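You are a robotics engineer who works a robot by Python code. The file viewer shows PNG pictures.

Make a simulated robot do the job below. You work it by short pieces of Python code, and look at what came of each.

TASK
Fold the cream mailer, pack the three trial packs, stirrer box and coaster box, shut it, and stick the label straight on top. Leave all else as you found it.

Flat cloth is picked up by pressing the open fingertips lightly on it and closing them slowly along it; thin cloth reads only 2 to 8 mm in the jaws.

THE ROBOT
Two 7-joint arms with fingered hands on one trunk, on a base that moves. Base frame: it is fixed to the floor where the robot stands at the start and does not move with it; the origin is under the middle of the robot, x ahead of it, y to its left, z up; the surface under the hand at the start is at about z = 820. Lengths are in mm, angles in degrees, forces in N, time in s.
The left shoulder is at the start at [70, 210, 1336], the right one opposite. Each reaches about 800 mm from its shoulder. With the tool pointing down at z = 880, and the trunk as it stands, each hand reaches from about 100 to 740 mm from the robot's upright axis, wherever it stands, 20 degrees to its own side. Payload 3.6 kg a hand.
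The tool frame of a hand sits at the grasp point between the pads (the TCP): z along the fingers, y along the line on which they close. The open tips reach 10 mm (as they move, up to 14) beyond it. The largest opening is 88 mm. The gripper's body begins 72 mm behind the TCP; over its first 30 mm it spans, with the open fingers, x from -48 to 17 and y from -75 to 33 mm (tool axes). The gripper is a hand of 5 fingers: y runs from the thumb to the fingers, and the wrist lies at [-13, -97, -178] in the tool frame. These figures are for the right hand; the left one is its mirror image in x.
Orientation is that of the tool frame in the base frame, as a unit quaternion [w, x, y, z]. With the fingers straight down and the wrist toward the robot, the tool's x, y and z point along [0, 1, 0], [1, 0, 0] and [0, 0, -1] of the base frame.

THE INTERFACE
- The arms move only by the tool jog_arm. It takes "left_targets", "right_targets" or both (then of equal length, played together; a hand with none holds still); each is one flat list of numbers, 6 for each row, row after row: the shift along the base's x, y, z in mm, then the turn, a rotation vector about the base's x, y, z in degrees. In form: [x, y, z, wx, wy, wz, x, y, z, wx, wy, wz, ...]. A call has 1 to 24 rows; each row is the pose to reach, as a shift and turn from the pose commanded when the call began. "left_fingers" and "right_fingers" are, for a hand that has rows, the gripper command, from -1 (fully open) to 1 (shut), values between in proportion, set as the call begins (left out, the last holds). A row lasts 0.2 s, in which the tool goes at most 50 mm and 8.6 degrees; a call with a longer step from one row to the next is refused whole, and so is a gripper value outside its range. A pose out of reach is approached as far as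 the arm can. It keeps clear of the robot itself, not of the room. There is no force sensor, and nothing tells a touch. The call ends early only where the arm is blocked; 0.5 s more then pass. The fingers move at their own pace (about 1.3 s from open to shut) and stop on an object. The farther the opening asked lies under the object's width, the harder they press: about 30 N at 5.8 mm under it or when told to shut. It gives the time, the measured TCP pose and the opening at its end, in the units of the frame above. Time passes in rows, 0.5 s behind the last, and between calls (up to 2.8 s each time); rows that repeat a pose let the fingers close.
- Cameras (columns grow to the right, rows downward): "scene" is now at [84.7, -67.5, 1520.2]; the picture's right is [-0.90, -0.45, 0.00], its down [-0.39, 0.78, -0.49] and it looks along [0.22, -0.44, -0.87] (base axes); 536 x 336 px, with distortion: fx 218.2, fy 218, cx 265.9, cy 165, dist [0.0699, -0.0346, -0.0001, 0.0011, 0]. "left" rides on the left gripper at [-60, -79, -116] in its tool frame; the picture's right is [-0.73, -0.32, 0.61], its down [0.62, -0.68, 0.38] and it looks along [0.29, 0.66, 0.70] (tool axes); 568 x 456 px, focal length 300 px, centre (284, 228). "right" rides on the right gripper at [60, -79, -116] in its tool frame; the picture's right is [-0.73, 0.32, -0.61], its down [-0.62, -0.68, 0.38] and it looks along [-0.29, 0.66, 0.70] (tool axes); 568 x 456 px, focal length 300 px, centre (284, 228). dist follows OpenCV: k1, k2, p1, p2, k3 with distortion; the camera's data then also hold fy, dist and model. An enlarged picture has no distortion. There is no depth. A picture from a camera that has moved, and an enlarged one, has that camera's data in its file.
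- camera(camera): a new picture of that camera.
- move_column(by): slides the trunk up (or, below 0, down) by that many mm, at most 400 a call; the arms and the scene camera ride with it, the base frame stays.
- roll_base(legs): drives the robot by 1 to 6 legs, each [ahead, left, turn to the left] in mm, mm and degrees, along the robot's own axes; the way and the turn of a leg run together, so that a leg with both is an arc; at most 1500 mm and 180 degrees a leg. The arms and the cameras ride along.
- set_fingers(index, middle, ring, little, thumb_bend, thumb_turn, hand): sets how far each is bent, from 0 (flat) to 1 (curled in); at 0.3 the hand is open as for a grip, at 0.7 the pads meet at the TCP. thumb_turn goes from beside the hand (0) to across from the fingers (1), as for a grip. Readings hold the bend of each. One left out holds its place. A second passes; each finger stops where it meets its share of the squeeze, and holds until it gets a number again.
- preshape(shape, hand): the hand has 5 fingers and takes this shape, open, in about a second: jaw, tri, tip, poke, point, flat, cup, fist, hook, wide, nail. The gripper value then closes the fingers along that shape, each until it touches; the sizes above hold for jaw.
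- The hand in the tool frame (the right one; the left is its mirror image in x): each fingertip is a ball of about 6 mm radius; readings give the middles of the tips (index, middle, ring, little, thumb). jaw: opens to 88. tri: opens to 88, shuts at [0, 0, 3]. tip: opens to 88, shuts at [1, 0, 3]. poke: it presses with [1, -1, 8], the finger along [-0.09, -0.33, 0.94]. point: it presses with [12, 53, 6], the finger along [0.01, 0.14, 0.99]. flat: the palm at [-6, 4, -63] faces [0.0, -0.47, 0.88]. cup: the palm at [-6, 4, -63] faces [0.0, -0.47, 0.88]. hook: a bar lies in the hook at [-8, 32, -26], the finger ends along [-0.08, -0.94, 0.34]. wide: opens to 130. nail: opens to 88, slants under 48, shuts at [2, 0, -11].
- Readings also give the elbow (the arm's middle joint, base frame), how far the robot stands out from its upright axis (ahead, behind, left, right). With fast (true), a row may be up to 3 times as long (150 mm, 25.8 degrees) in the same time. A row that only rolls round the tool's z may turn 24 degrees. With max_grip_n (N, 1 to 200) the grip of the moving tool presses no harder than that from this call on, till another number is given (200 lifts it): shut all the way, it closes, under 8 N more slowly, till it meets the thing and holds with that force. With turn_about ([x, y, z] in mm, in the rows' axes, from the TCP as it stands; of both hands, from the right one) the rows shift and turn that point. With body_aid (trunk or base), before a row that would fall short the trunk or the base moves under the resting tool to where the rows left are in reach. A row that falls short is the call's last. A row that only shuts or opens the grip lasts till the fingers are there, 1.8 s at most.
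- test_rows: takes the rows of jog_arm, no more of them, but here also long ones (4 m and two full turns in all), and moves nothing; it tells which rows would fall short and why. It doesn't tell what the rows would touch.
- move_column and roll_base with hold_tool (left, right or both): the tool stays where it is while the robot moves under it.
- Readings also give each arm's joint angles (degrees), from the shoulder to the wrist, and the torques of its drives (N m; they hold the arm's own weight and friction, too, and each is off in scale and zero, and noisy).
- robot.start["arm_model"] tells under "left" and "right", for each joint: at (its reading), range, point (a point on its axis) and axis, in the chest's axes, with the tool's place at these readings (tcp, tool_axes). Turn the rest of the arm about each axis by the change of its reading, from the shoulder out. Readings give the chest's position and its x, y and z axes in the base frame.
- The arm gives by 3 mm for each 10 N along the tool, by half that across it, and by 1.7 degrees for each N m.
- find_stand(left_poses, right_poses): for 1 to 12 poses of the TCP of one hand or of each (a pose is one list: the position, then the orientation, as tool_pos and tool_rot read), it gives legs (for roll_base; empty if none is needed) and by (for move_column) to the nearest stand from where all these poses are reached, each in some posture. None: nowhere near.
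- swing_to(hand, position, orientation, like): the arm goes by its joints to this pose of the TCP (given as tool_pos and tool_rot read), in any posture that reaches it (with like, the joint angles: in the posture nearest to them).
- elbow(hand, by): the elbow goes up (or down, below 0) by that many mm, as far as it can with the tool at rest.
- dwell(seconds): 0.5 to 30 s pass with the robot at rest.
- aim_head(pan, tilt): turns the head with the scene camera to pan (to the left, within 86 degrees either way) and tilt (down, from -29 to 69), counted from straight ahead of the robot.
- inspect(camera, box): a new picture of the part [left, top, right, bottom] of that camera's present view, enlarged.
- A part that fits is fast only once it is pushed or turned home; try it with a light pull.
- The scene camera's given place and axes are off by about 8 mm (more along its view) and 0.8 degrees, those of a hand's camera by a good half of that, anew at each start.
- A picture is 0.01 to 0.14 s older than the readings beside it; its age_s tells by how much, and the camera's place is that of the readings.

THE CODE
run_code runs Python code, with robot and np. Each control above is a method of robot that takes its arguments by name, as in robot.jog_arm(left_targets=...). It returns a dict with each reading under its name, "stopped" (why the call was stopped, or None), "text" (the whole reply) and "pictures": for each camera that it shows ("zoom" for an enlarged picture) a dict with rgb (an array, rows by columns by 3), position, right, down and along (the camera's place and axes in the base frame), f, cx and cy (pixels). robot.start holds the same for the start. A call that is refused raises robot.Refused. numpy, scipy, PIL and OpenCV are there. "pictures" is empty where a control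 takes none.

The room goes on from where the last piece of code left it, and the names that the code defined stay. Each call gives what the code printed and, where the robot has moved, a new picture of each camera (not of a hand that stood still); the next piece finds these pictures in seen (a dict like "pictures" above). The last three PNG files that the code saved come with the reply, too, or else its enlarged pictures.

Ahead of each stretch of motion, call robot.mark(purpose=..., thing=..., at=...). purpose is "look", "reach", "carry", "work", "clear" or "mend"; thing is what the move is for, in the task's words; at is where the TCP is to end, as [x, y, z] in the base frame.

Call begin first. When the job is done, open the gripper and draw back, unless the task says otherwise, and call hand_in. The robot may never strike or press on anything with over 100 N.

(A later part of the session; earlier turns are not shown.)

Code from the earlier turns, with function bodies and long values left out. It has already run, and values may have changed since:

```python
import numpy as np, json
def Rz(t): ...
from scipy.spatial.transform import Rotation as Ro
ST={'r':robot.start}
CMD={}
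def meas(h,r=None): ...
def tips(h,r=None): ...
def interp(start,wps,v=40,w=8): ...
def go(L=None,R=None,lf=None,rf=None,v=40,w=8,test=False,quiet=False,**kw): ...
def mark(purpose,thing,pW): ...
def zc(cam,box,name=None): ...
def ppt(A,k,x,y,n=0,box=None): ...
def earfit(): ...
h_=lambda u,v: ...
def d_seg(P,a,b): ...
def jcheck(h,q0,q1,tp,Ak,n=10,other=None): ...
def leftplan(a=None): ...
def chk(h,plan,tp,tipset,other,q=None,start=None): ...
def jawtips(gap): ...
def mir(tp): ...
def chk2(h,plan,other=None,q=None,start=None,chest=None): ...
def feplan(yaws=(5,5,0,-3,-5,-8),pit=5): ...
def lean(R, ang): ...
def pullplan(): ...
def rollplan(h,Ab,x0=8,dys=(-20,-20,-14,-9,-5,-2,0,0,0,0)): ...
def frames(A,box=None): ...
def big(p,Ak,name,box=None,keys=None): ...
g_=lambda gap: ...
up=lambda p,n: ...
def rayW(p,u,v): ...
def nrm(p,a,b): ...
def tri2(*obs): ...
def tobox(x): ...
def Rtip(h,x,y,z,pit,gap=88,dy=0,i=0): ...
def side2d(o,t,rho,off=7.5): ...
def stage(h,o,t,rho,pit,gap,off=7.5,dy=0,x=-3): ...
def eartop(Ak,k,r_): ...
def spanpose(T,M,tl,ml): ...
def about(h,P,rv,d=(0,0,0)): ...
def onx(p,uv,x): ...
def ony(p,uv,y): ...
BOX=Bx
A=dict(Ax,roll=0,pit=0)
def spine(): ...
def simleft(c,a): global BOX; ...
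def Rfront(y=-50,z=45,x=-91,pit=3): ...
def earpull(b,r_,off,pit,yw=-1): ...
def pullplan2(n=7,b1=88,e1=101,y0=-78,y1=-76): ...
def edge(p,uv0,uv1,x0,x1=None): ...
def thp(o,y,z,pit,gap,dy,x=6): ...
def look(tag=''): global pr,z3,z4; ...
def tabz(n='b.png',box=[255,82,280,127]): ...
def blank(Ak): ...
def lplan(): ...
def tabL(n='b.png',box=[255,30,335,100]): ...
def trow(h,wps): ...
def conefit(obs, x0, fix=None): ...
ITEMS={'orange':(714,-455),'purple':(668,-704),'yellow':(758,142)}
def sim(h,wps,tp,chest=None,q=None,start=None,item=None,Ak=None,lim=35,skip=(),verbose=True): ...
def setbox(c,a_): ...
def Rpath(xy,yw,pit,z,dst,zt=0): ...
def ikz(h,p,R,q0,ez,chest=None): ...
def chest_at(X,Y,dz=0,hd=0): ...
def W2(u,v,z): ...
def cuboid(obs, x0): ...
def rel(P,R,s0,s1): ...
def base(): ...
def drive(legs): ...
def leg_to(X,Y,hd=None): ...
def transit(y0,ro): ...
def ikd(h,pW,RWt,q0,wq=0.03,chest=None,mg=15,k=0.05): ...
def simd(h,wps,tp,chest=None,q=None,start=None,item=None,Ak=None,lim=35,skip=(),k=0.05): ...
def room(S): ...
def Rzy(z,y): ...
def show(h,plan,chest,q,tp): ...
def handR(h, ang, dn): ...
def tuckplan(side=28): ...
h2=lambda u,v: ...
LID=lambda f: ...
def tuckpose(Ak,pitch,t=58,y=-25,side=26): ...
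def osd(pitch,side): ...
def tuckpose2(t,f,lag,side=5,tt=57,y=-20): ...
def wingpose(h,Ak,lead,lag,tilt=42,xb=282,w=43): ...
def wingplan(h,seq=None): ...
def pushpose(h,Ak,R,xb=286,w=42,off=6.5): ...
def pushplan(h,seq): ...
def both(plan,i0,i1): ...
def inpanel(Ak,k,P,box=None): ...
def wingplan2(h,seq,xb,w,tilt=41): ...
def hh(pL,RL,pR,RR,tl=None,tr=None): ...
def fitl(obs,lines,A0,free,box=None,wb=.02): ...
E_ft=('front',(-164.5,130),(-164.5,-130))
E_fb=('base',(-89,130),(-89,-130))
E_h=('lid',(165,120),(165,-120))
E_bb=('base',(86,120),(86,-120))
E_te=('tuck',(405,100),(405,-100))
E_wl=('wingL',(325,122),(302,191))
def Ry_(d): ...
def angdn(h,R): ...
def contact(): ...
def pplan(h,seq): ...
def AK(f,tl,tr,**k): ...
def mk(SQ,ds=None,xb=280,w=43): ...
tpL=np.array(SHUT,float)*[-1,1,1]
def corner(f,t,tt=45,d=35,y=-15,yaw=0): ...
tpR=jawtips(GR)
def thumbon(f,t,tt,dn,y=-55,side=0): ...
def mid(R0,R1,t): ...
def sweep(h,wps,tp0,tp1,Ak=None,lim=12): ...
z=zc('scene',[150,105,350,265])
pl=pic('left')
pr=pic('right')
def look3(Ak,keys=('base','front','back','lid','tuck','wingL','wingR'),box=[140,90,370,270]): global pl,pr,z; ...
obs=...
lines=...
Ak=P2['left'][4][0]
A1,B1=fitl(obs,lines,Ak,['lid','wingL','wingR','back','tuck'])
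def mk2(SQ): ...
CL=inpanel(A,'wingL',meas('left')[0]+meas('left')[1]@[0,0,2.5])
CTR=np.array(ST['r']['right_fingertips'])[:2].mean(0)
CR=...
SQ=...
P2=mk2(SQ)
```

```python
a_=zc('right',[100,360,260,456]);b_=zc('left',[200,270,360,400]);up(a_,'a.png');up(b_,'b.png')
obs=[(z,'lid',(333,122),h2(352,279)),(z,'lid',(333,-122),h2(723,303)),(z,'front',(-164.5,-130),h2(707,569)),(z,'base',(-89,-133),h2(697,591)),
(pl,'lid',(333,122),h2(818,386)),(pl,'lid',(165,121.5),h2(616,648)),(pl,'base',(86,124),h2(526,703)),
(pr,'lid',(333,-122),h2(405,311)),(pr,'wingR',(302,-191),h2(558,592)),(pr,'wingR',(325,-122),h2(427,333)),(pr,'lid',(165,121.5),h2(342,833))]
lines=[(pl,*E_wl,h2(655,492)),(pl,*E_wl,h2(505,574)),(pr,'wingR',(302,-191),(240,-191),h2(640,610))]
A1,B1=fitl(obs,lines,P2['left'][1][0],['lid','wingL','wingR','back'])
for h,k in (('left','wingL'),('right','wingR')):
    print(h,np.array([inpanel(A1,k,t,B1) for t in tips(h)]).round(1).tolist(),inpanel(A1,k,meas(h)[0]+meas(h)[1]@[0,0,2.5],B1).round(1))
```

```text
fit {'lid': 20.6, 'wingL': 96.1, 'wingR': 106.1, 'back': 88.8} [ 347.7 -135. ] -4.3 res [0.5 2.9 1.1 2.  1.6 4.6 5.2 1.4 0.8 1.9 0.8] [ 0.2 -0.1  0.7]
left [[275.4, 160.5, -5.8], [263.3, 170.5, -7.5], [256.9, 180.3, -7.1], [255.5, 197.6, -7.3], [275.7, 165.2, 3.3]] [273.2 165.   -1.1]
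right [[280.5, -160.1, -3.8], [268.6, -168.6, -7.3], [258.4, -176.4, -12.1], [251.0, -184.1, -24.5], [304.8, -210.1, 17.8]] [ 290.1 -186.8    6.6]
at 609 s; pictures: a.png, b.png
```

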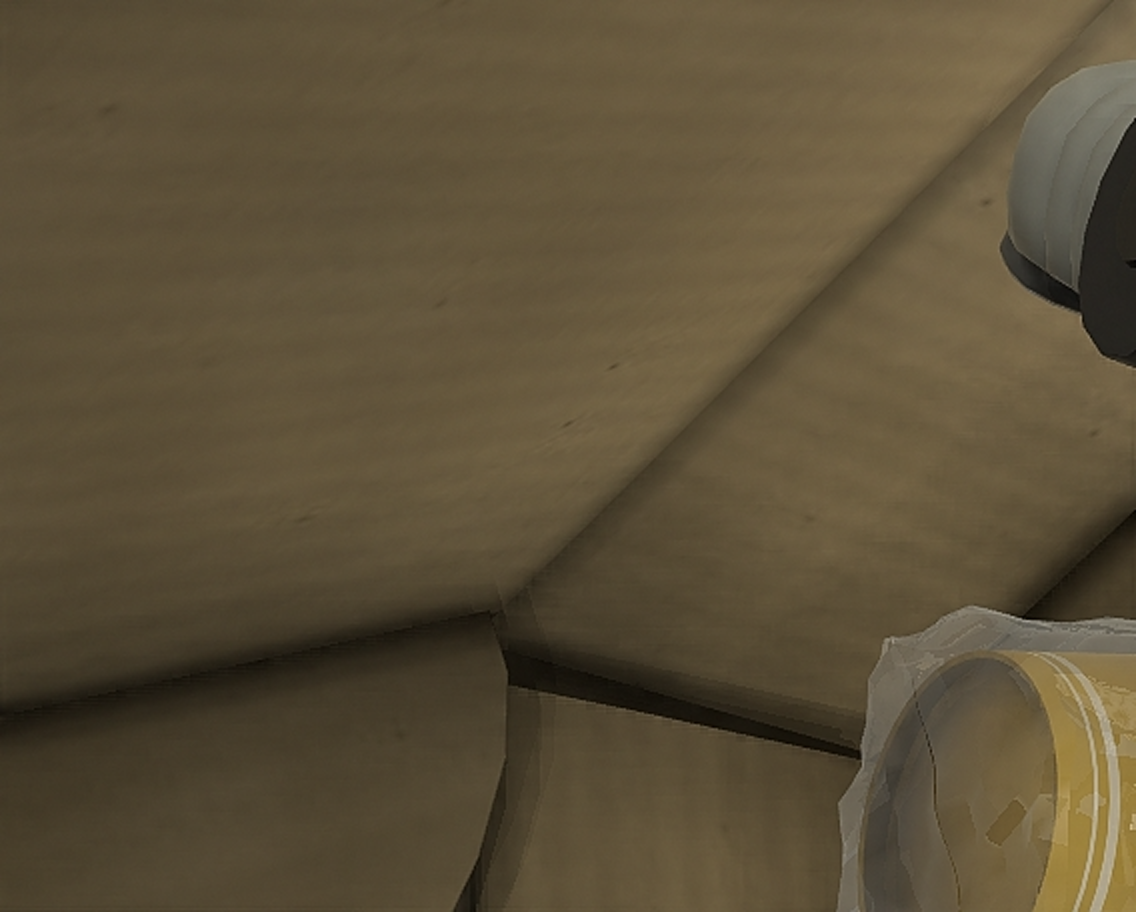

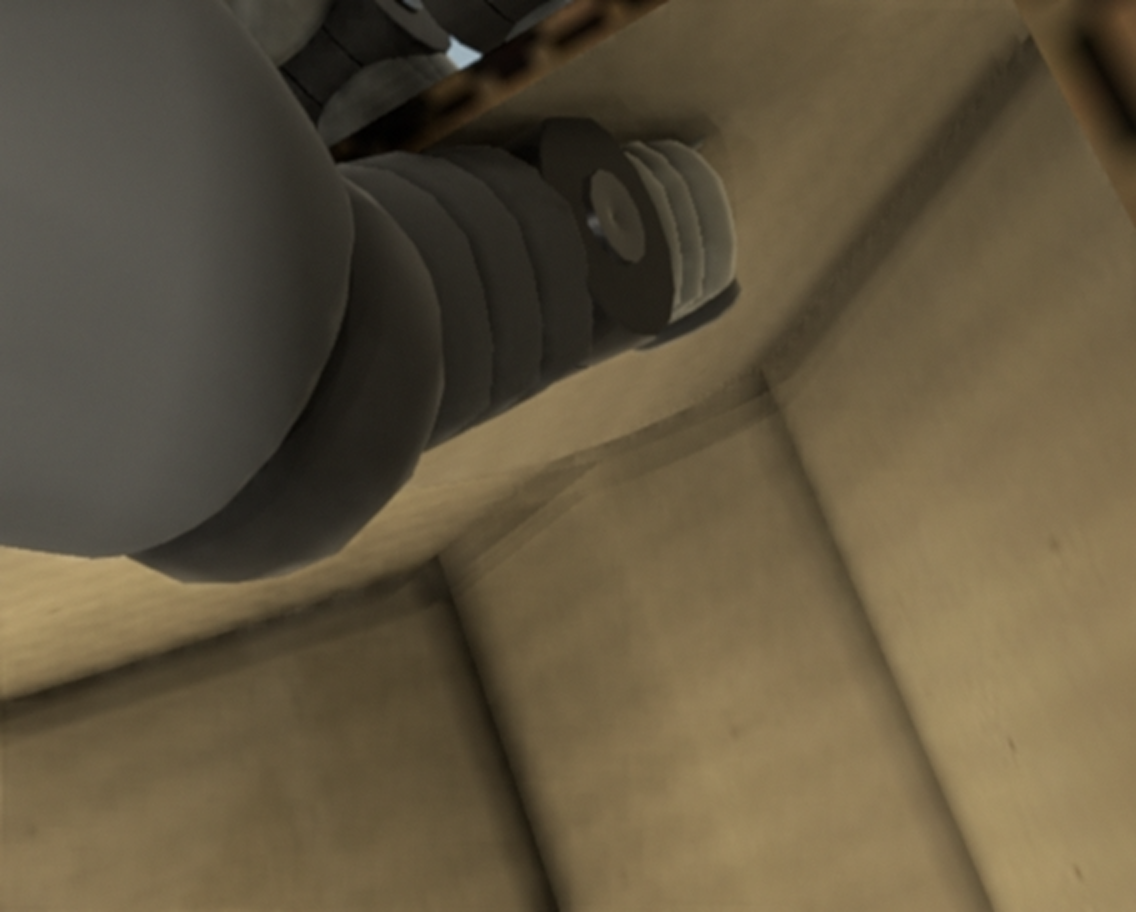

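```python
A.update(A1);BOX.update(B1)
CL=inpanel(A,'wingL',meas('left')[0]+meas('left')[1]@[0,0,2.5]);CR=inpanel(A,'wingR',np.mean(tips('right')[:2],0))
SQ=[(64,98,105,-1,20,49,37,16,1),(56,98,104,-1,21,54,35,15,1.5),(48,96,101,-2,21,59,33,14,1.5)]
P2=mk2(SQ)
show('left',P2['left'],None,ST['r']['left_joint angles'],tpL)
OFF={'left':np.array([1,-1.,0]),'right':np.array([2.5,0,0])}
r=go(**both(P2,0,3),v=8,w=5,test=True)
if 'every row is in reach' in r['text']:
    mark('work','lid and wings of the mailer',P2['left'][2][1])
    go(**both(P2,0,3),v=8,w=5)
    look3(P2['left'][2][0])
```

```text
[357. -18. 979.] [-25  13 -30 127 -59 -59 149] e0 wr [ 169.  -51. 1048.] elb [ -79.  103. 1031.] {} {'wingL': (-5, 'th_p')}
[348. -17. 966.] [-28  14 -30 124 -64 -53 158] e0 wr [ 155.  -45. 1025.] elb [ -92.  110. 1038.] {} {'wingL': (-5, 'th_p')}
[340. -15. 951.] [-33  11 -25 121 -73 -42 164] e0 wr [ 143.  -35. 1000.] elb [-114.   96. 1046.] {} {'wingL': (-4, 'th_p'), 'outL': (8, 'li_t'), 'spL': (8, 'li_t'), 'inL': (8, 'li_t')}
8 rows: every row is in reach
left fingertips at the last pose, as now bent (base frame): [[323.0, -128.0, 953.0], [320.0, -125.0, 938.0], [314.0, -124.0, 927.0], [301.0, -118.0, 918.0], [315.0, -134.0, 951.0]]
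right fingertips at the last pose, as now bent (base frame): [[224.0, -347.0, 960.0], [220.0, -346.0, 946.0], [215.0, -347.0, 933.0], [205.0, -353.0, 922.0], [190.0, -298.0, 967.0]]
t 610.6 stopped None
left W [340.2 -13.4 953.2] off [-0.4  2.8  1.8] [-0.1 -0.5  0.6] w 1.4 jaw q [-30  18 -30 120 -73 -50 169] elb [ -98.  124. 1046.]
right W [ 298.8 -236.9  962.1] off [-1.5  0.2  0.8] [-0.1 -0.2 -0.2] w 47.0 jaw q [-42   9 -16 122 -59  -5 151] elb [-149. -420. 1076.]
left [-3.  -7.7 -5.6] [[-6.4, 4.9, 2.9], [3.4, 7.2, 2.3], [22.2, 6.3, 1.2], [35.4, 3.3, -9.8], [-1.5, -4.8, 2.1]]
right [5.4 3.6 1.9] [[5.0, 30.4, 2.0], [-9.9, 29.9, 2.5], [-23.3, 30.3, -0.1], [-35.7, 32.6, -10.6], [1.0, -29.6, 1.2]]
at 611 s; pictures: scene, right, left, z.png, pl.png, pr.png
```

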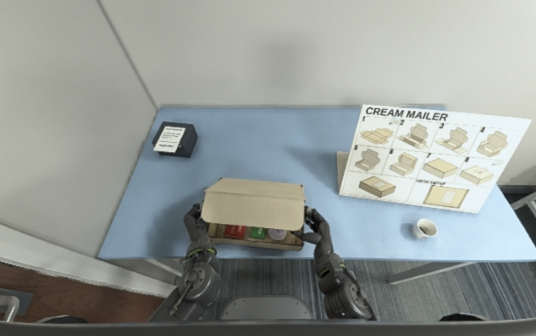

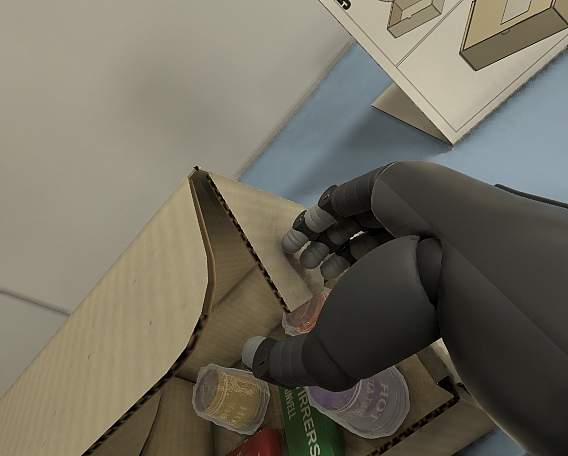

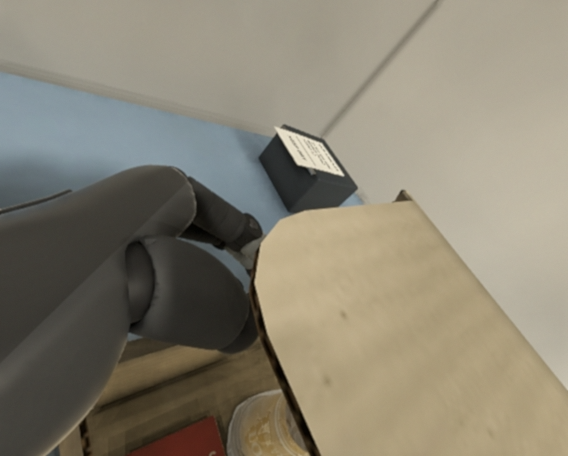

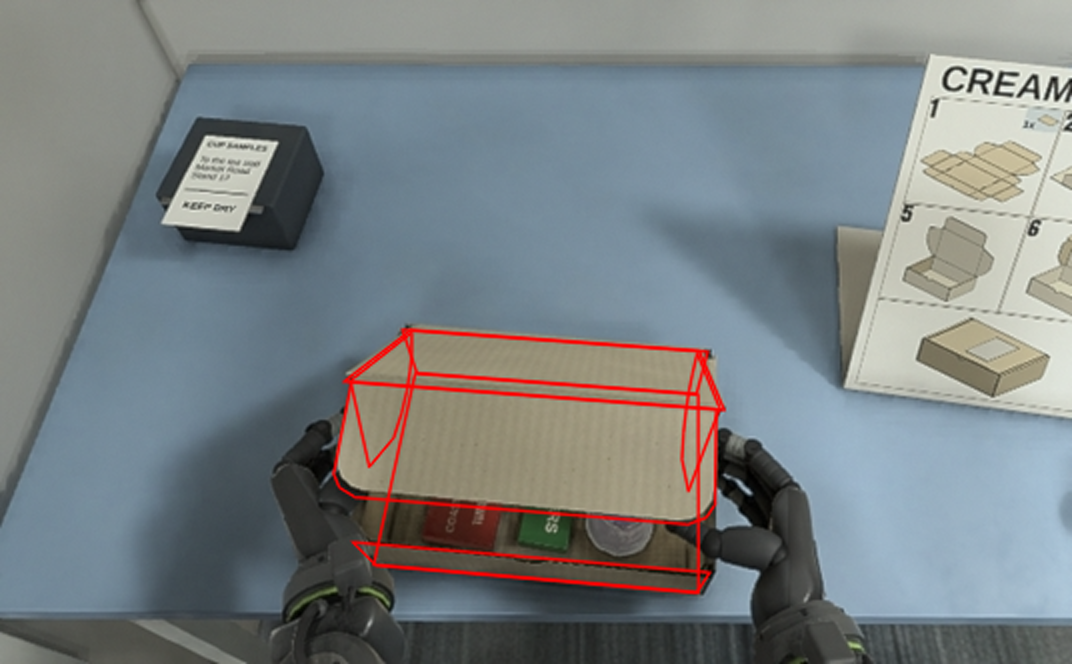

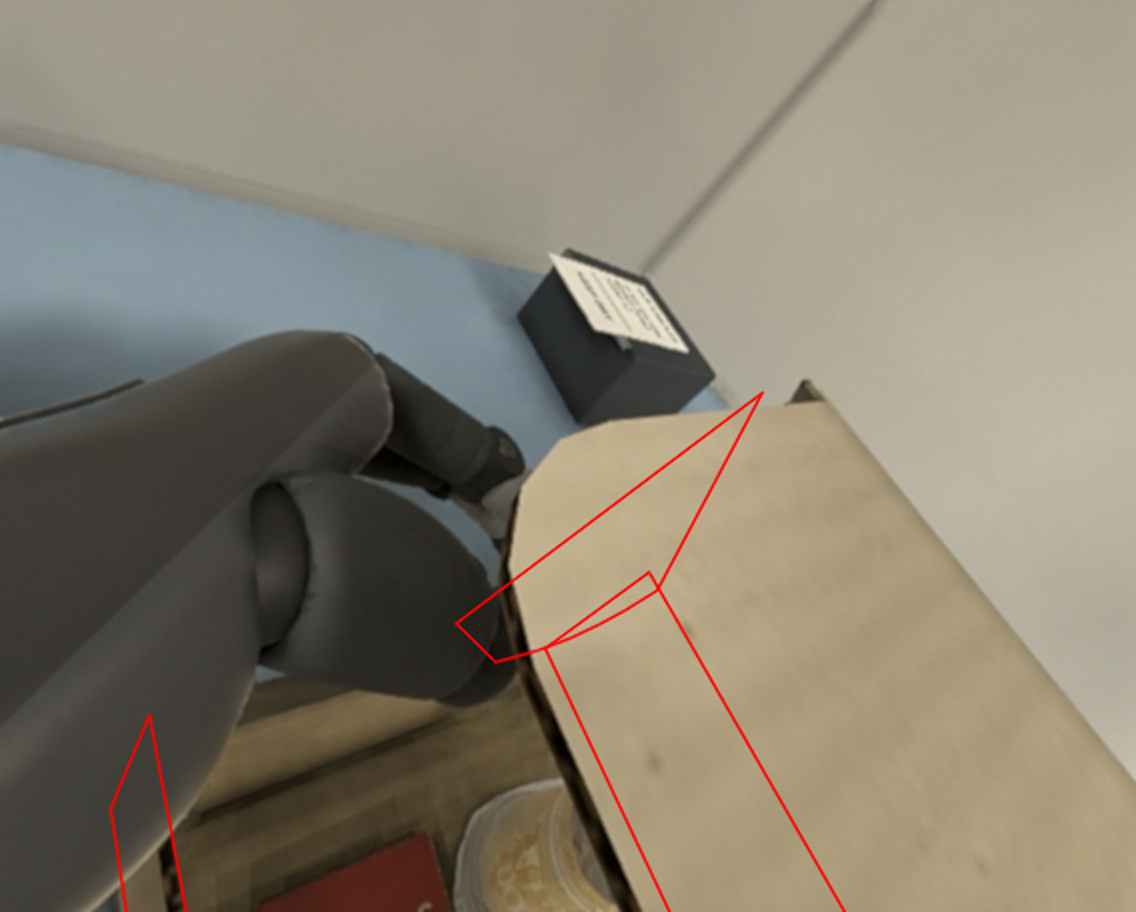

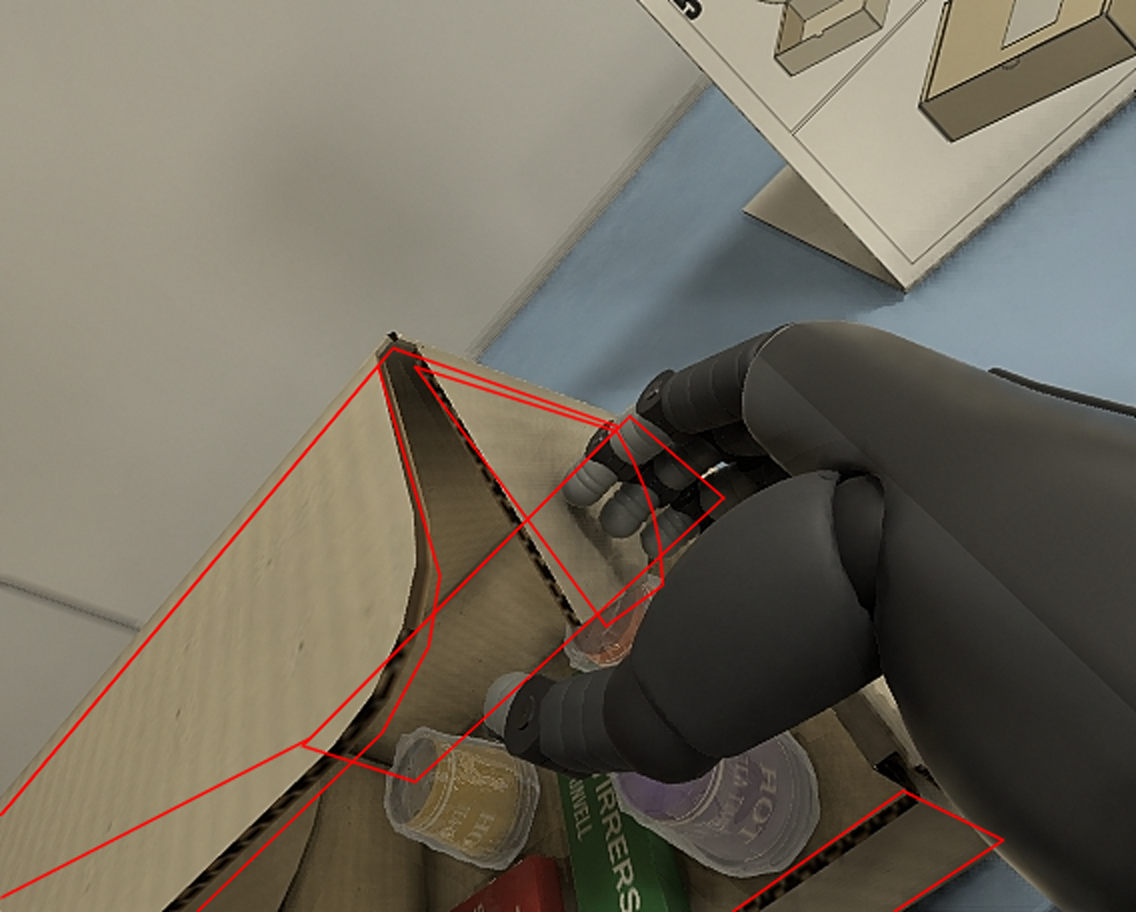

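```python
a_=zc('right',[80,356,205,456]);up(a_,'a.png');up(z,'z.png')
obs=[(z,'lid',(333,122),h2(349,374)),(z,'lid',(333,-122),h2(723,405)),(z,'base',(-89,-133),h2(705,594)),(z,'front',(-164.5,0),h2(535,560)),
(pl,'lid',(333,122),h2(806,383)),
(pr,'lid',(333,-122),h2(394,335)),(pr,'wingR',(302,-191),h2(575,624)),(pr,'wingR',(325,-122),h2(419,359)),(pr,'front',(-164.5,-130),h2(915,797))]
lines=[(z,*E_te,h2(400,493)),(z,*E_te,h2(660,519)),(z,*E_h,h2(440,329)),(z,*E_h,h2(680,349)),(pr,*E_ft,h2(790,875)),(pr,*E_te,h2(230,860)),(pl,*E_te,h2(600,850)),(z,*E_fb,h2(440,572)),(z,*E_fb,h2(660,590))]
A1,B1=fitl(obs,lines,P2['left'][2][0],['lid','wingR','back','tuck','front'])
print(180-A1['back']-A1['lid'])
```

```text
fit {'lid': 44.6, 'wingR': 107.9, 'back': 87.0, 'tuck': 60.2, 'front': 85.2} [ 347.6 -138.1] -4.6 res [1.3 2.1 1.6 2.4 1.4 0.7 0.2 2.5 1. ] [ 0.5 -1.5  0.4 -1.   1.1  0.3 -0.3 -1.   0.5]
48.38329983598101
at 611 s; pictures: a.png, z.png
```

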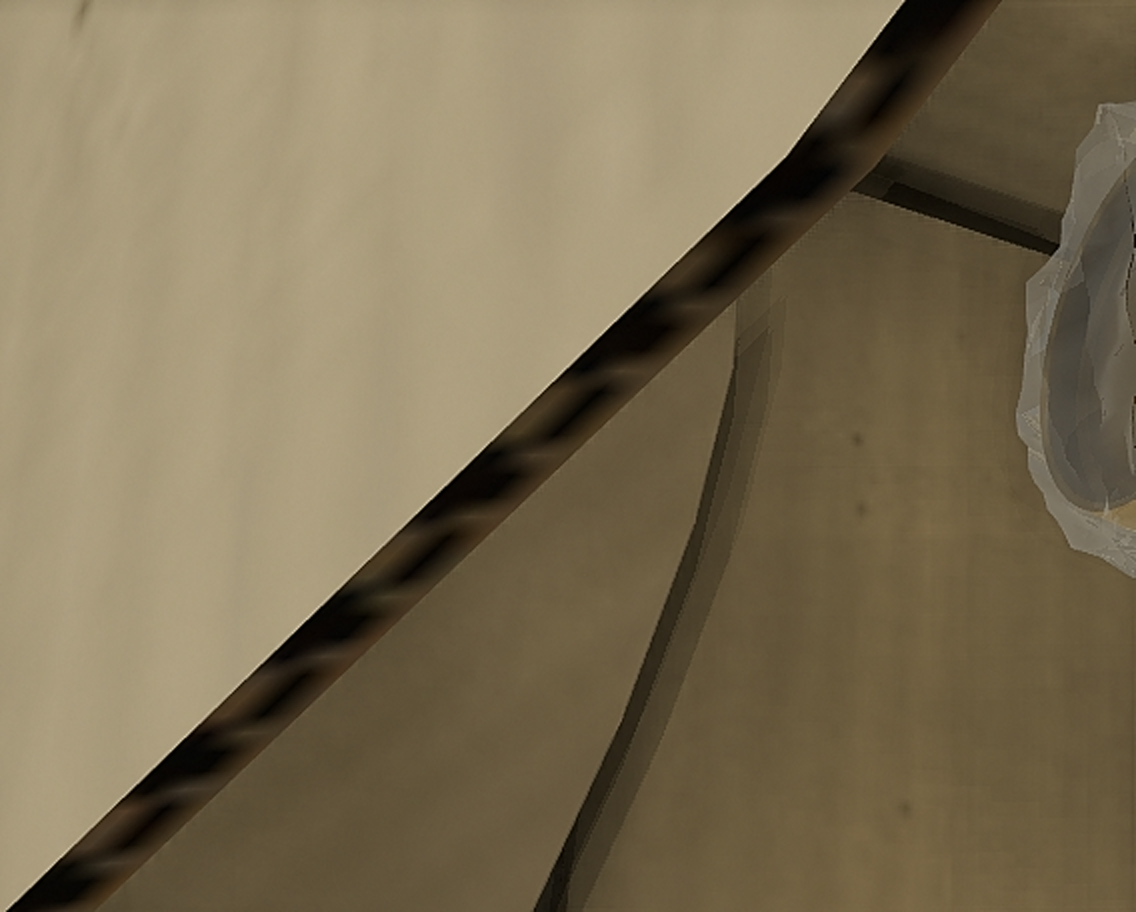

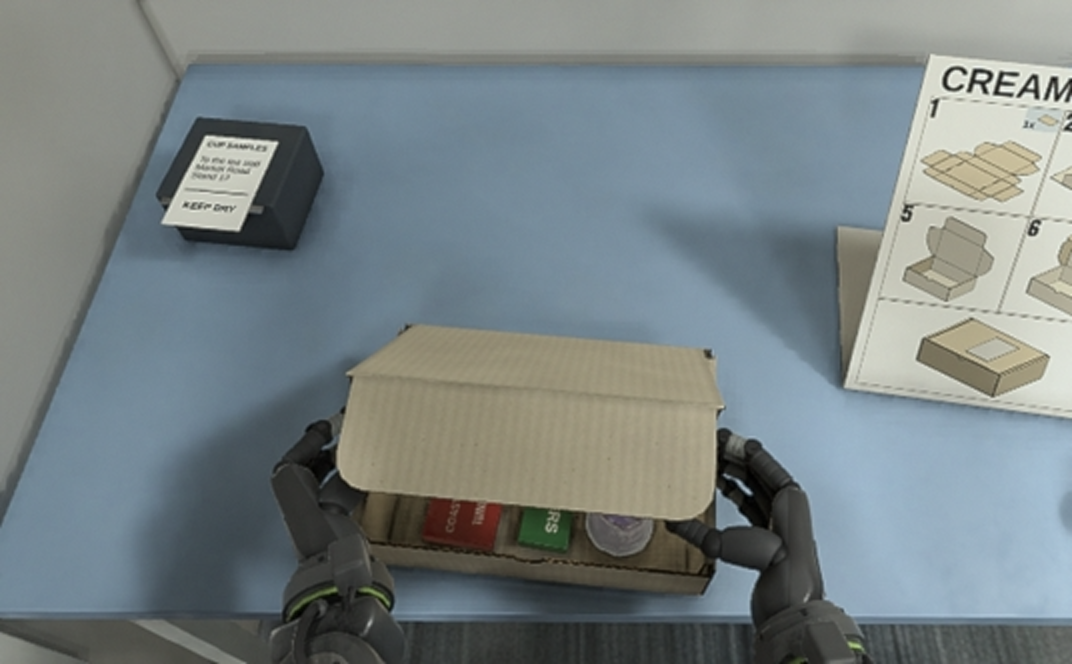

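```python
A.update(A1);BOX.update(B1);A['wingR']=90;A['wingL']=92;F2=180-A['back']-A['lid']
tpR=np.array(ST['r']['right_fingertips'])
def thumbon(f,t,tt,dn,y=-55,side=10,n=-7):
    Ak=dict(AK(f,90,90),tuck=t);R=osd(90-dn,side)
    return Ak,ppt(Ak,'tuck',333+tt,y,n)-R@tpR[4],R
_,pT,RT=thumbon(F2,60,11,45)
p0,R0=CMD['right'];print(tobox(p0).round(),tobox(pT).round(),np.degrees(np.linalg.norm(Ro.from_matrix(RT@R0.T).as_rotvec())))
Rb=Rz(np.radians(BOX['a']))
WR=[(p0+Rb@[-4,-22,0],R0,12),(p0+Rb@[-15,-62,15],mid(R0,RT,.12)),(p0+Rb@[-5,-70,75],mid(R0,RT,.45)),(pT+Rb@[-8,-45,30],mid(R0,RT,.85)),(pT+[0,0,14],RT)]
sweep('right',WR,tpR,tpR,Ak=dict(A,wingR=92),lim=10)
simd('right',WR,tpR,skip=tuple(ITEMS),lim=30)
print([hh(*meas('left'),p,R) for p,R in interp(CMD['right'],WR,30,8)[-5:]])
go(R=WR,v=30,w=8,test=True)
```

```text
[ -39. -103.  139.] [-12. -56. 230.] 86.3465620655535
right [array([ 295., -259.,  961.]), array([ 280., -298.,  976.]), array([ 290., -306., 1036.]), array([ 319., -237., 1082.]), array([ 331., -193., 1066.])] [(0, {'wingR': (1, 'mi_t')})]
0 [ 295. -259.  961.] [-43  12 -13 123 -57  -3 153] e0 elb [-153. -432. 1079.] {'h:box': 10}
1 [ 280. -298.  976.] [-49  18  -8 129 -60  -4 150] e0 elb [-169. -462. 1102.] {'h:box': 19}
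2 [ 290. -306. 1036.] [-46  36 -17 144 -55 -31 124] e1 elb [-128. -544. 1121.] {'h:box': 28}
3 [ 319. -237. 1082.] [-26  21 -40 144 -61 -49  74] e14 elb [ -74. -462. 1043.] {'h:box': 18}
4 [ 331. -193. 1066.] [-19  14 -48 138 -64 -54  59] e0 elb [ -48. -427. 1025.] {'h:box': 13}
[(171, 'cam', 'cam'), (152, 'cam', 'cam'), (135, 'cam', 'cam'), (103, 'cam', 'cam'), (73, 'cam', 'cam')]
15 rows: right hand would fall short: row 9, 10, 11, 12, 13, 14, 15 (row 9: joint 4 at its end (1 is at the shoulder); short by 18.0 mm and 7.0 degrees; another posture of the arm reaches the last pose; with body_aid the robot looks for a place from which the rows are in reach)
right fingertips at the last pose, as now bent (base frame): [[270.0, -297.0, 1086.0], [266.0, -311.0, 1085.0], [260.0, -323.0, 1085.0], [251.0, -335.0, 1092.0], [229.0, -284.0, 1044.0]]
at 611 s; pictures: scene
```

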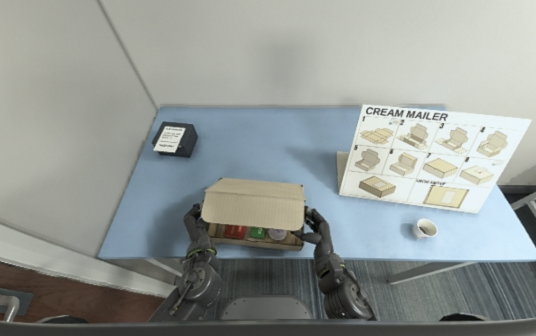

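```python
WR=[(p0+Rb@[-3,-22,0],R0,12),(p0+Rb@[0,-62,10],mid(R0,RT,.12)),(p0+Rb@[45,-68,65],mid(R0,RT,.45)),(pT+Rb@[32,-48,16],mid(R0,RT,.85)),(pT+Rb@[8,-8,12],RT)]
sweep('right',WR,tpR,tpR,Ak=dict(A,wingR=92),lim=10)
simd('right',WR,tpR,skip=tuple(ITEMS),lim=40)
go(R=WR+[(pT,RT)],v=30,w=8,test=True)
```

```text
right [array([ 296., -259.,  961.]), array([ 295., -299.,  971.]), array([ 340., -309., 1026.]), array([ 359., -244., 1068.]), array([ 338., -202., 1064.])] [(0, {'wingR': (1, 'mi_t')}), (19, {'lid': (8, 'th_t')}), (20, {'lid': (4, 'th_d'), 'tuck': (8, 'th_d'), 'wingR': (8, 'th_t')}), (21, {'lid': (2, 'th_d'), 'tuck': (5, 'th_d'), 'wingR': (8, 'th_t')}), (22, {'lid': (4, 'th_d'), 'tuck': (5, 'th_d')}), (23, {'lid': (7, 'th_d'), 'tuck': (7, 'th_d')}), (32, {'lid': (10, 'th_t'), 'tuck': (10, 'th_t')})]
0 [ 296. -259.  961.] [-43  13 -13 123 -57  -3 153] e0 elb [-152. -433. 1078.] {'h:box': 10}
1 [ 295. -299.  971.] [-45  20 -10 127 -58  -7 151] e0 elb [-152. -473. 1093.] {'h:box': 11}
2 [ 340. -309. 1026.] [-32  40 -21 138 -46 -36 123] e0 elb [ -68. -561. 1098.] {'h:box': 23}
3 [ 359. -244. 1068.] [-11  30 -43 142 -49 -59  78] e0 elb [   3. -509. 1044.] {'h:box': 3}
4 [ 338. -202. 1064.] [-10  23 -53 138 -62 -63  66] e0 elb [ 1.000e+00 -4.680e+02  1.027e+03] {'h:box': 9}
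16 rows: every row is in reach
right fingertips at the last pose, as now bent (base frame): [[270.0, -297.0, 1072.0], [266.0, -311.0, 1071.0], [260.0, -323.0, 1071.0], [251.0, -335.0, 1078.0], [229.0, -284.0, 1030.0]]
at 611 s; pictures: scene
```

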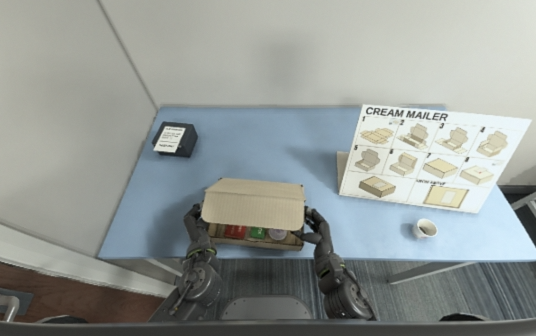

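```python
WR=[(p0+Rb@[-3,-22,0],R0,12),(p0+Rb@[0,-62,10],mid(R0,RT,.12)),(p0+Rb@[45,-70,65],mid(R0,RT,.45)),(p0+Rb@[66,-48,103],mid(R0,RT,.7)),(pT+Rb@[34,-45,17],mid(R0,RT,.88)),(pT+Rb@[8,-8,12],RT),(pT+[0,0,6],RT)]
sweep('right',WR,tpR,tpR,Ak=dict(A,wingR=92),lim=10)
WL=[(CMD['left'][0]+Rb@[0,3,0],CMD['left'][1],2)]
r=go(R=WR,L=WL,v=30,w=8,test=True)
if 'every row is in reach' in r['text']:
    mark('reach','lid of the mailer',pT)
    go(R=WR,L=WL,v=30,w=8)
    look3(A)
```

```text
right [array([ 296., -259.,  961.]), array([ 295., -299.,  971.]), array([ 339., -311., 1026.]), array([ 362., -290., 1064.]), array([ 361., -241., 1069.]), array([ 338., -202., 1064.]), array([ 331., -193., 1058.])] [(0, {'wingR': (1, 'mi_t')}), (36, {'lid': (10, 'th_t'), 'tuck': (10, 'th_t')}), (37, {'lid': (9, 'th_t'), 'tuck': (8, 'th_t')}), (38, {'lid': (9, 'th_t'), 'tuck': (6, 'th_t')})]
16 rows: every row is in reach
left fingertips at the last pose, as now bent (base frame): [[324.0, -125.0, 954.0], [323.0, -123.0, 944.0], [315.0, -121.0, 927.0], [302.0, -115.0, 918.0], [316.0, -132.0, 951.0]]
right fingertips at the last pose, as now bent (base frame): [[270.0, -297.0, 1078.0], [266.0, -311.0, 1077.0], [260.0, -323.0, 1077.0], [251.0, -335.0, 1084.0], [229.0, -284.0, 1036.0]]
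t 614.8 stopped None
left W [340.7 -14.2 952.7] off [-0.1 -1.1  1.3] [ 0.2 -0.8  0.4] w 0.6 jaw q [-30  18 -30 120 -72 -49 168] elb [ -97.  128. 1047.]
right W [ 330.2 -194.8 1057.8] off [-0.5 -1.7 -0.4] [ 0.1 -0.1  0. ] w 47.9 jaw q [-10  22 -56 137 -66 -64  67] elb [-1.000e+00 -4.650e+02  1.024e+03]
left [-6.1 -1.6 -2.2] [[-6.3, 4.1, 1.9], [7.6, 4.6, 1.4], [24.0, 5.3, -0.5], [35.4, 3.3, -9.8], [-1.3, -5.6, 2.2]]
right [0.2 0.8 1.3] [[4.8, 30.1, 3.7], [-8.0, 29.6, 3.1], [-23.3, 30.3, -0.1], [-35.7, 32.6, -10.6], [0.4, -30.0, 2.4]]
at 615 s; pictures: scene, right, z.png, pl.png, pr.png
```

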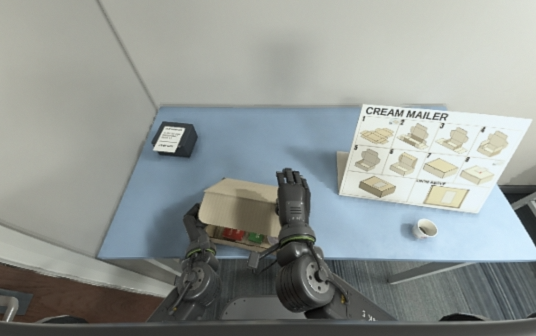

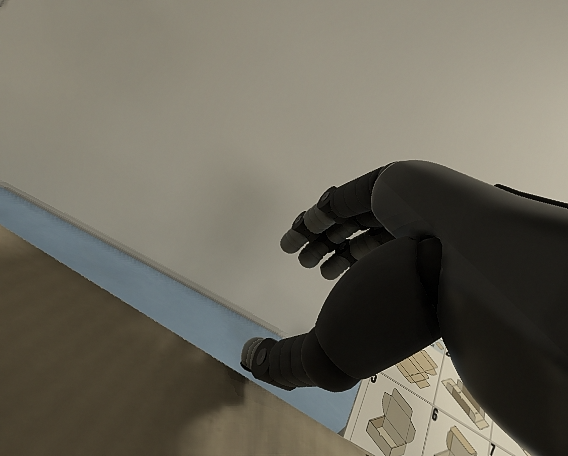

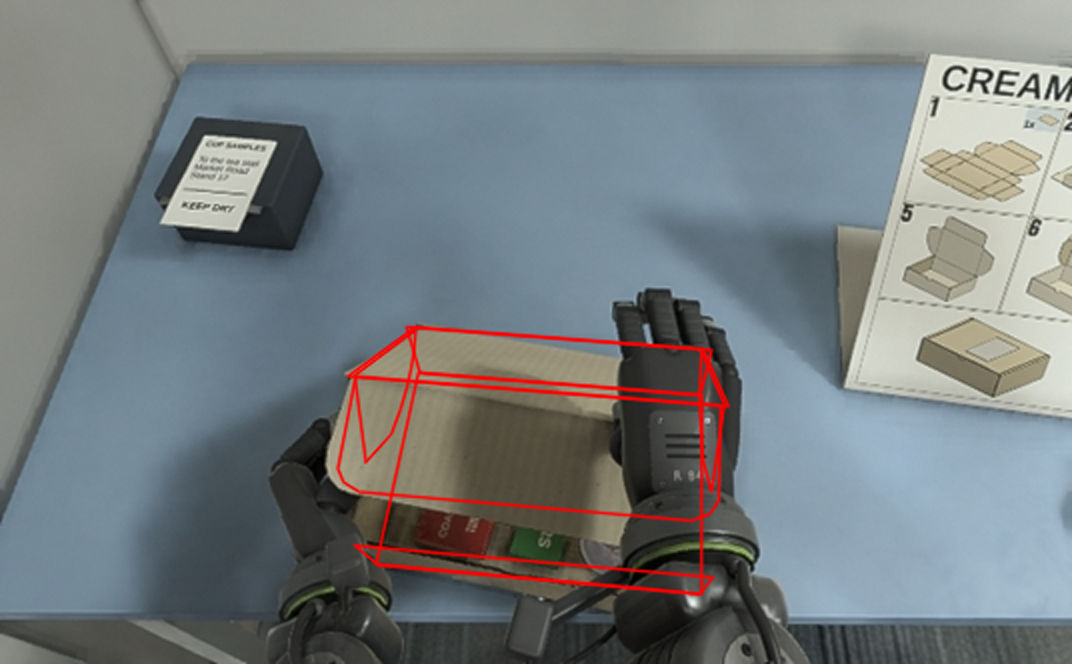

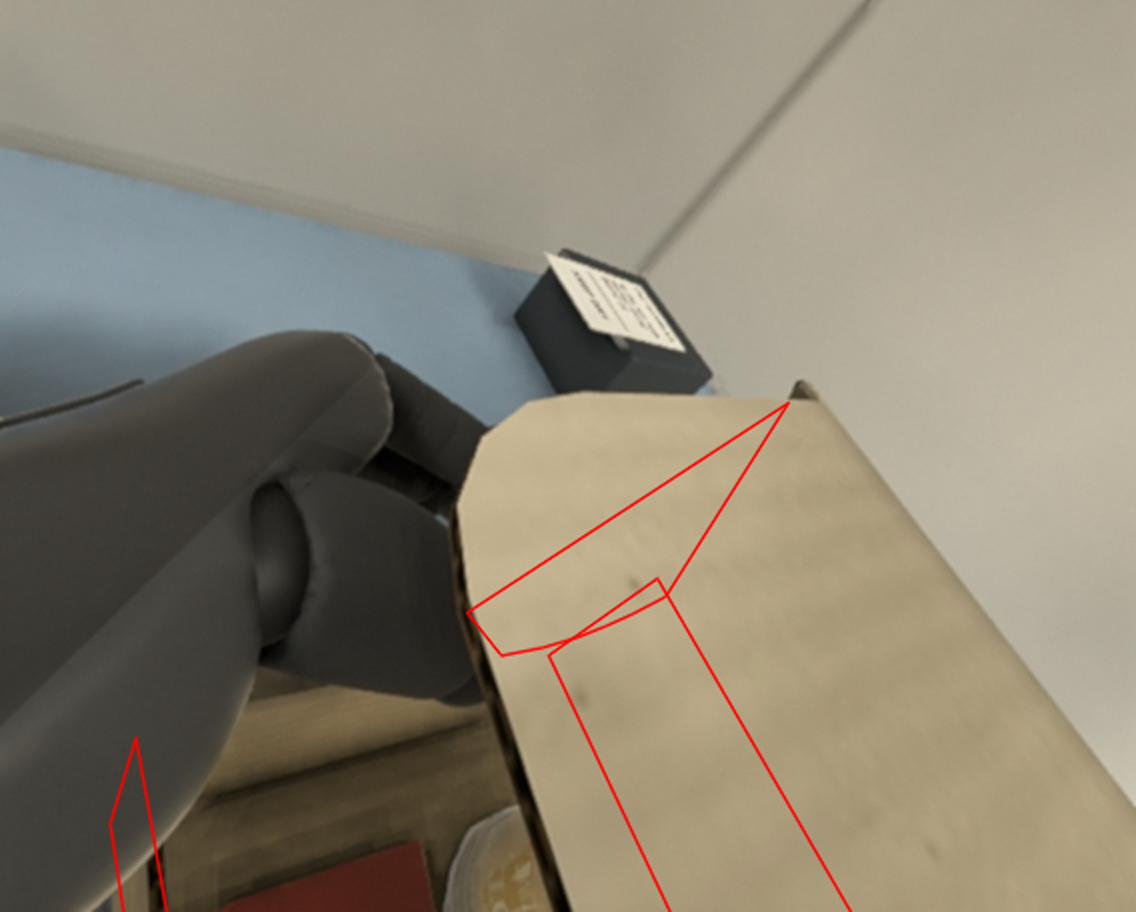

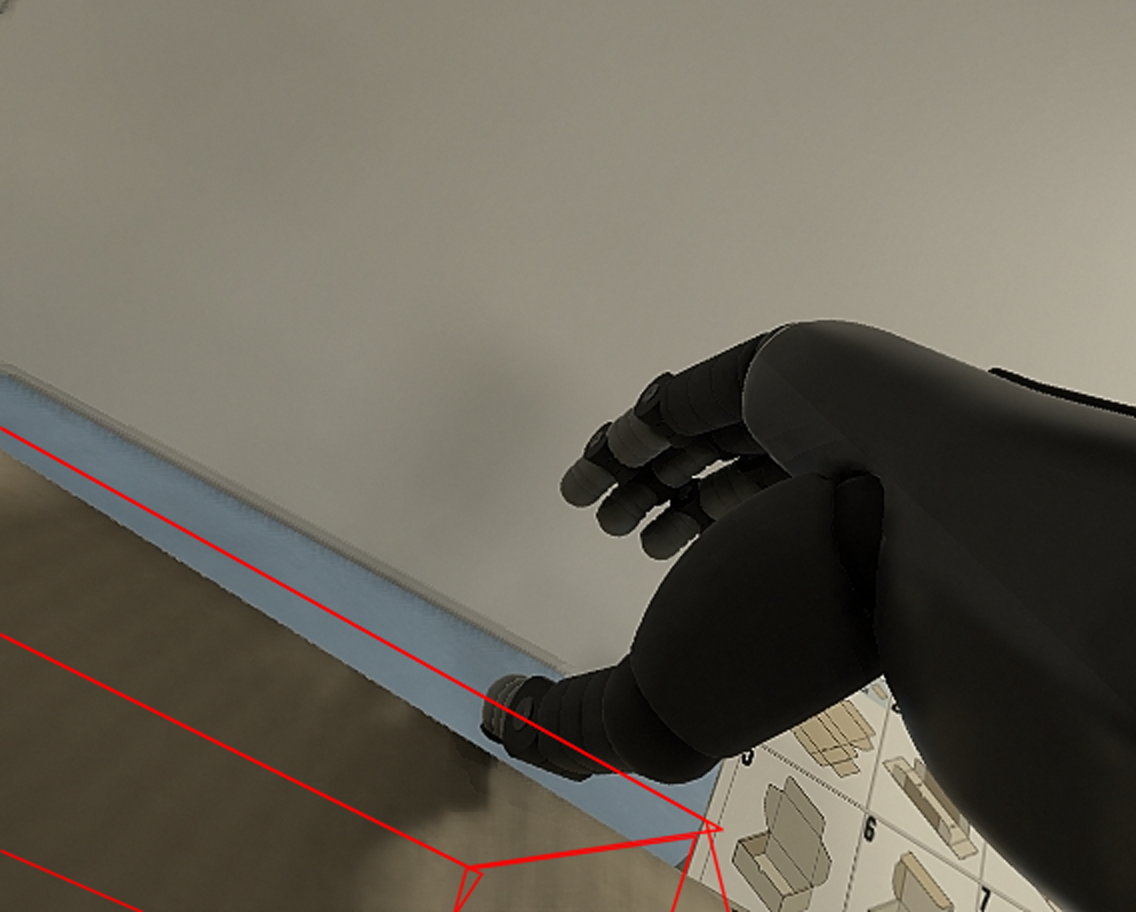

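```python
zz=zc('scene',[190,150,320,260]);up(zz,'z2.png');up(z,'z.png')
```

```text
at 615 s; pictures: z2.png, z.png
```

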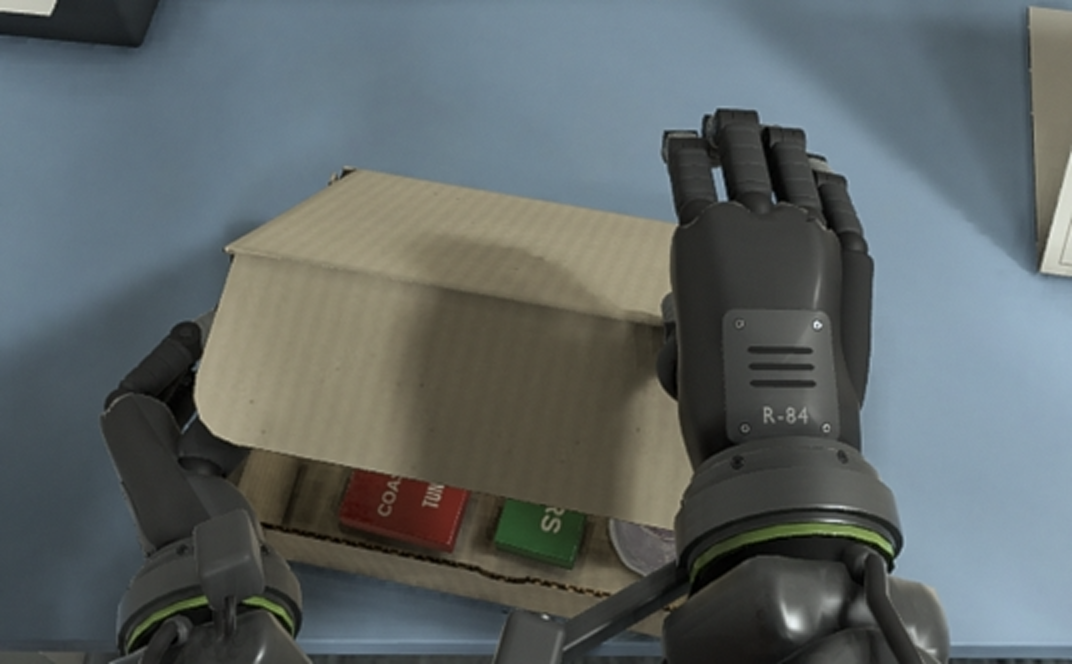

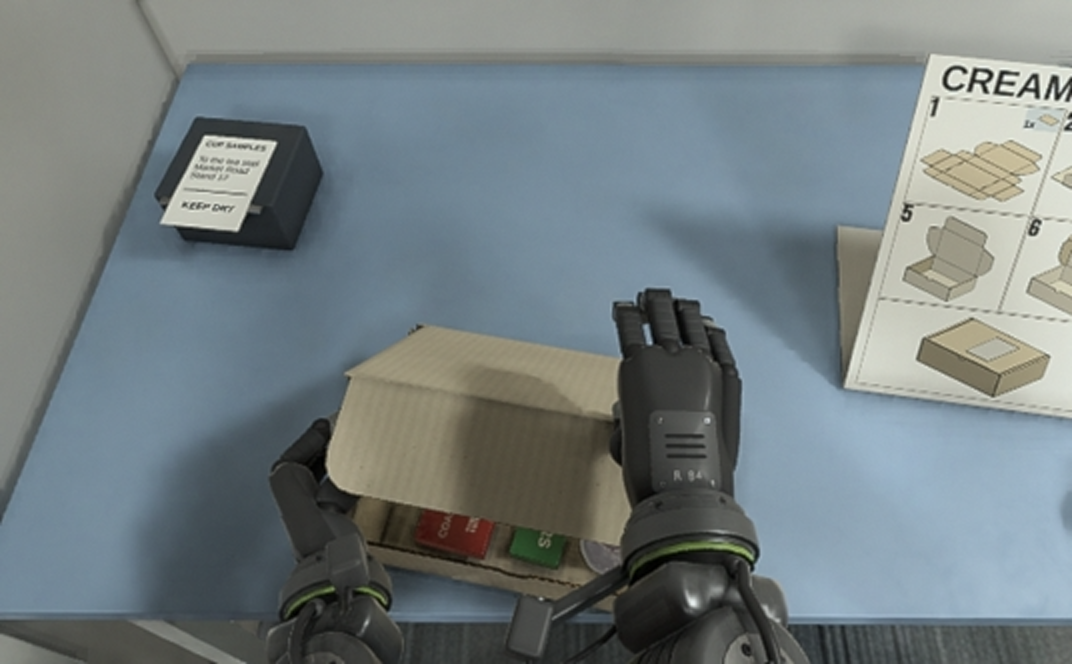

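```python
E_r=('lid',(333,120),(333,-120))
obs=[(zz,'lid',(333,122),h2(226,249)),(zz,'front',(-164.5,0),h2(503,575)),(zz,'lid',(165,122),h2(356,170)),(pl,'lid',(333,122),h2(802,382))]
lines=[(zz,*E_te,h2(260,448)),(zz,*E_te,h2(660,527)),(zz,*E_h,h2(400,176)),(zz,*E_h,h2(660,222)),(zz,*E_ft,h2(280,529)),(zz,*E_ft,h2(590,593)),(zz,*E_fb,h2(310,563)),(zz,*E_fb,h2(490,602)),
(pr,*E_r,h2(10,458)),(pr,*E_r,h2(740,900)),(pl,*E_te,h2(545,850)),(pl,*E_r,h2(1120,780))]
A1,B1=fitl(obs,lines,A,['lid','back','tuck'],box=dict(c=BOX['c'],a=-9))
print(180-A1['back']-A1['lid'],inpanel(A1,'tuck',tips('right')[4],B1).round(1),[inpanel(A1,'wingL',t,B1).round(1) for t in tips('left')])
print([ppt(A1,'base',x,y,0,B1).round() for x in (-89,89) for y in (134,-134)])
```

```text
fit {'lid': 46.1, 'back': 85.9, 'tuck': 63.0} [ 336.7 -136.8] -10.6 res [0.9 0.3 1.1 2. ] [-0.9 -1.2  1.   0.1  0.1 -0.4  0.7 -0.2  0.1  1.5  0.   0.8]
47.94828564004307 [325.9 -59.4  -8.4] [array([279.4, 162.4,  -5.2]), array([272.3, 174.4,  -5. ]), array([264.9, 189.2,  -5.2]), array([266.9, 203.9,  -4.7]), array([278.7, 167.2,   4.6])]
[array([274.,  11., 823.]), array([ 225., -252.,  823.]), array([449., -21., 823.]), array([ 399., -285.,  823.])]
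at 615 s; pictures: none, as the robot has not moved
```

```python
A.update(A1);BOX.update(B1);A['back']=86.5;A['lid']=LID(48);F2=48;B0=dict(c=BOX['c'].copy(),a=BOX['a'])
def thumbon(f,t,tt,dn,y=-55,side=10,n=-7,yaw=0):
    Ak=dict(AK(f,90,90),tuck=t);R=Rz(np.radians(yaw))@osd(90-dn,side)
    return Ak,ppt(Ak,'tuck',333+tt,y,n)-R@tpR[4],R
tpR=np.array(ST['r']['right_fingertips'])
for dx,da in ((0,0),(25,5)):
    W_=[];q=ST['r']['right_joint angles']
    for i,(f,t,tt,dn) in enumerate(((48,62,11,45),(36,68,13,50),(33,85,30,55),(30,105,45,58),(20,105,45,52))):
        k=[0,0,.6,1,1][i];BOX['c']=B0['c']+[dx*k,0];BOX['a']=B0['a']+da*k
        Ak,p,R=thumbon(f,t,tt,dn,yaw=[6,6,4,2,2][i]);W_.append((p,R));print(f,t,inpanel(Ak,'lid',p+R@tpR[0]).round(),end=' ');q=show('right',[(Ak,p,R)],None,q,tpR)
    go(R=W_,v=15,w=8,test=True)
BOX['c']=B0['c'].copy();BOX['a']=B0['a']
```

```text
48 62 [347. -46. -53.] [ 314. -187. 1052.] [-13  22 -58 137 -69 -64  69] e0 wr [ 120. -215. 1106.] elb [ -14. -463. 1026.] {} {'lid': (6, 'th_t'), 'tuck': (0, 'th_t')}
36 68 [330. -46. -48.] [ 290. -182. 1019.] [-16  22 -60 134 -70 -65  72] e0 wr [ 102. -211. 1089.] elb [ -31. -465. 1030.] {} {'lid': (7, 'th_t'), 'tuck': (0, 'th_t')}
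33 85 [320. -47. -26.] [ 278. -181.  991.] [-19  20 -59 132 -69 -66  73] e0 wr [  95. -203. 1078.] elb [ -45. -456. 1031.] {} {'tuck': (0, 'th_t')}
30 105 [300. -49.  -7.] [ 280. -182.  960.] [-19  19 -58 127 -68 -66  77] e0 wr [ 101. -199. 1056.] elb [ -46. -450. 1030.] {} {'lid': (0, 'mi_t'), 'tuck': (0, 'th_t')}
20 105 [296. -49.  -5.] [ 273. -181.  934.] [-18  21 -61 118 -79 -65  89] e0 wr [  86. -196. 1010.] elb [ -44. -458. 1031.] {} {'lid': (-2, 'mi_t'), 'tuck': (0, 'th_t')}
13 rows: every row is in reach
right fingertips at the last pose, as now bent (base frame): [[222.0, -269.0, 950.0], [216.0, -282.0, 949.0], [209.0, -294.0, 949.0], [200.0, -305.0, 957.0], [176.0, -251.0, 913.0]]
48 62 [347. -46. -53.] [ 314. -187. 1052.] [-13  22 -58 137 -69 -64  69] e0 wr [ 120. -215. 1106.] elb [ -14. -463. 1026.] {} {'lid': (6, 'th_t'), 'tuck': (0, 'th_t')}
36 68 [330. -46. -48.] [ 290. -182. 1019.] [-16  22 -60 134 -70 -65  72] e0 wr [ 102. -211. 1089.] elb [ -31. -465. 1030.] {} {'lid': (7, 'th_t'), 'tuck': (0, 'th_t')}
33 85 [320. -47. -26.] [ 295. -184.  991.] [-15  23 -58 132 -63 -64  72] e0 wr [ 114. -216. 1078.] elb [ -25. -469. 1031.] {} {'tuck': (0, 'th_t')}
30 105 [300. -49.  -7.] [ 309. -187.  960.] [-13  23 -56 127 -58 -62  74] e0 wr [ 133. -219. 1056.] elb [ -16. -470. 1029.] {} {'lid': (0, 'mi_t'), 'tuck': (0, 'th_t')}
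20 105 [296. -49.  -5.] [ 302. -186.  934.] [-14  24 -58 119 -72 -59  87] e0 wr [ 117. -218. 1010.] elb [ -20. -476. 1032.] {} {'lid': (-2, 'mi_t'), 'tuck': (0, 'th_t')}
12 rows: every row is in reach
right fingertips at the last pose, as now bent (base frame): [[248.0, -281.0, 950.0], [243.0, -294.0, 949.0], [237.0, -308.0, 949.0], [229.0, -320.0, 957.0], [201.0, -267.0, 913.0]]
at 615 s; pictures: scene
```

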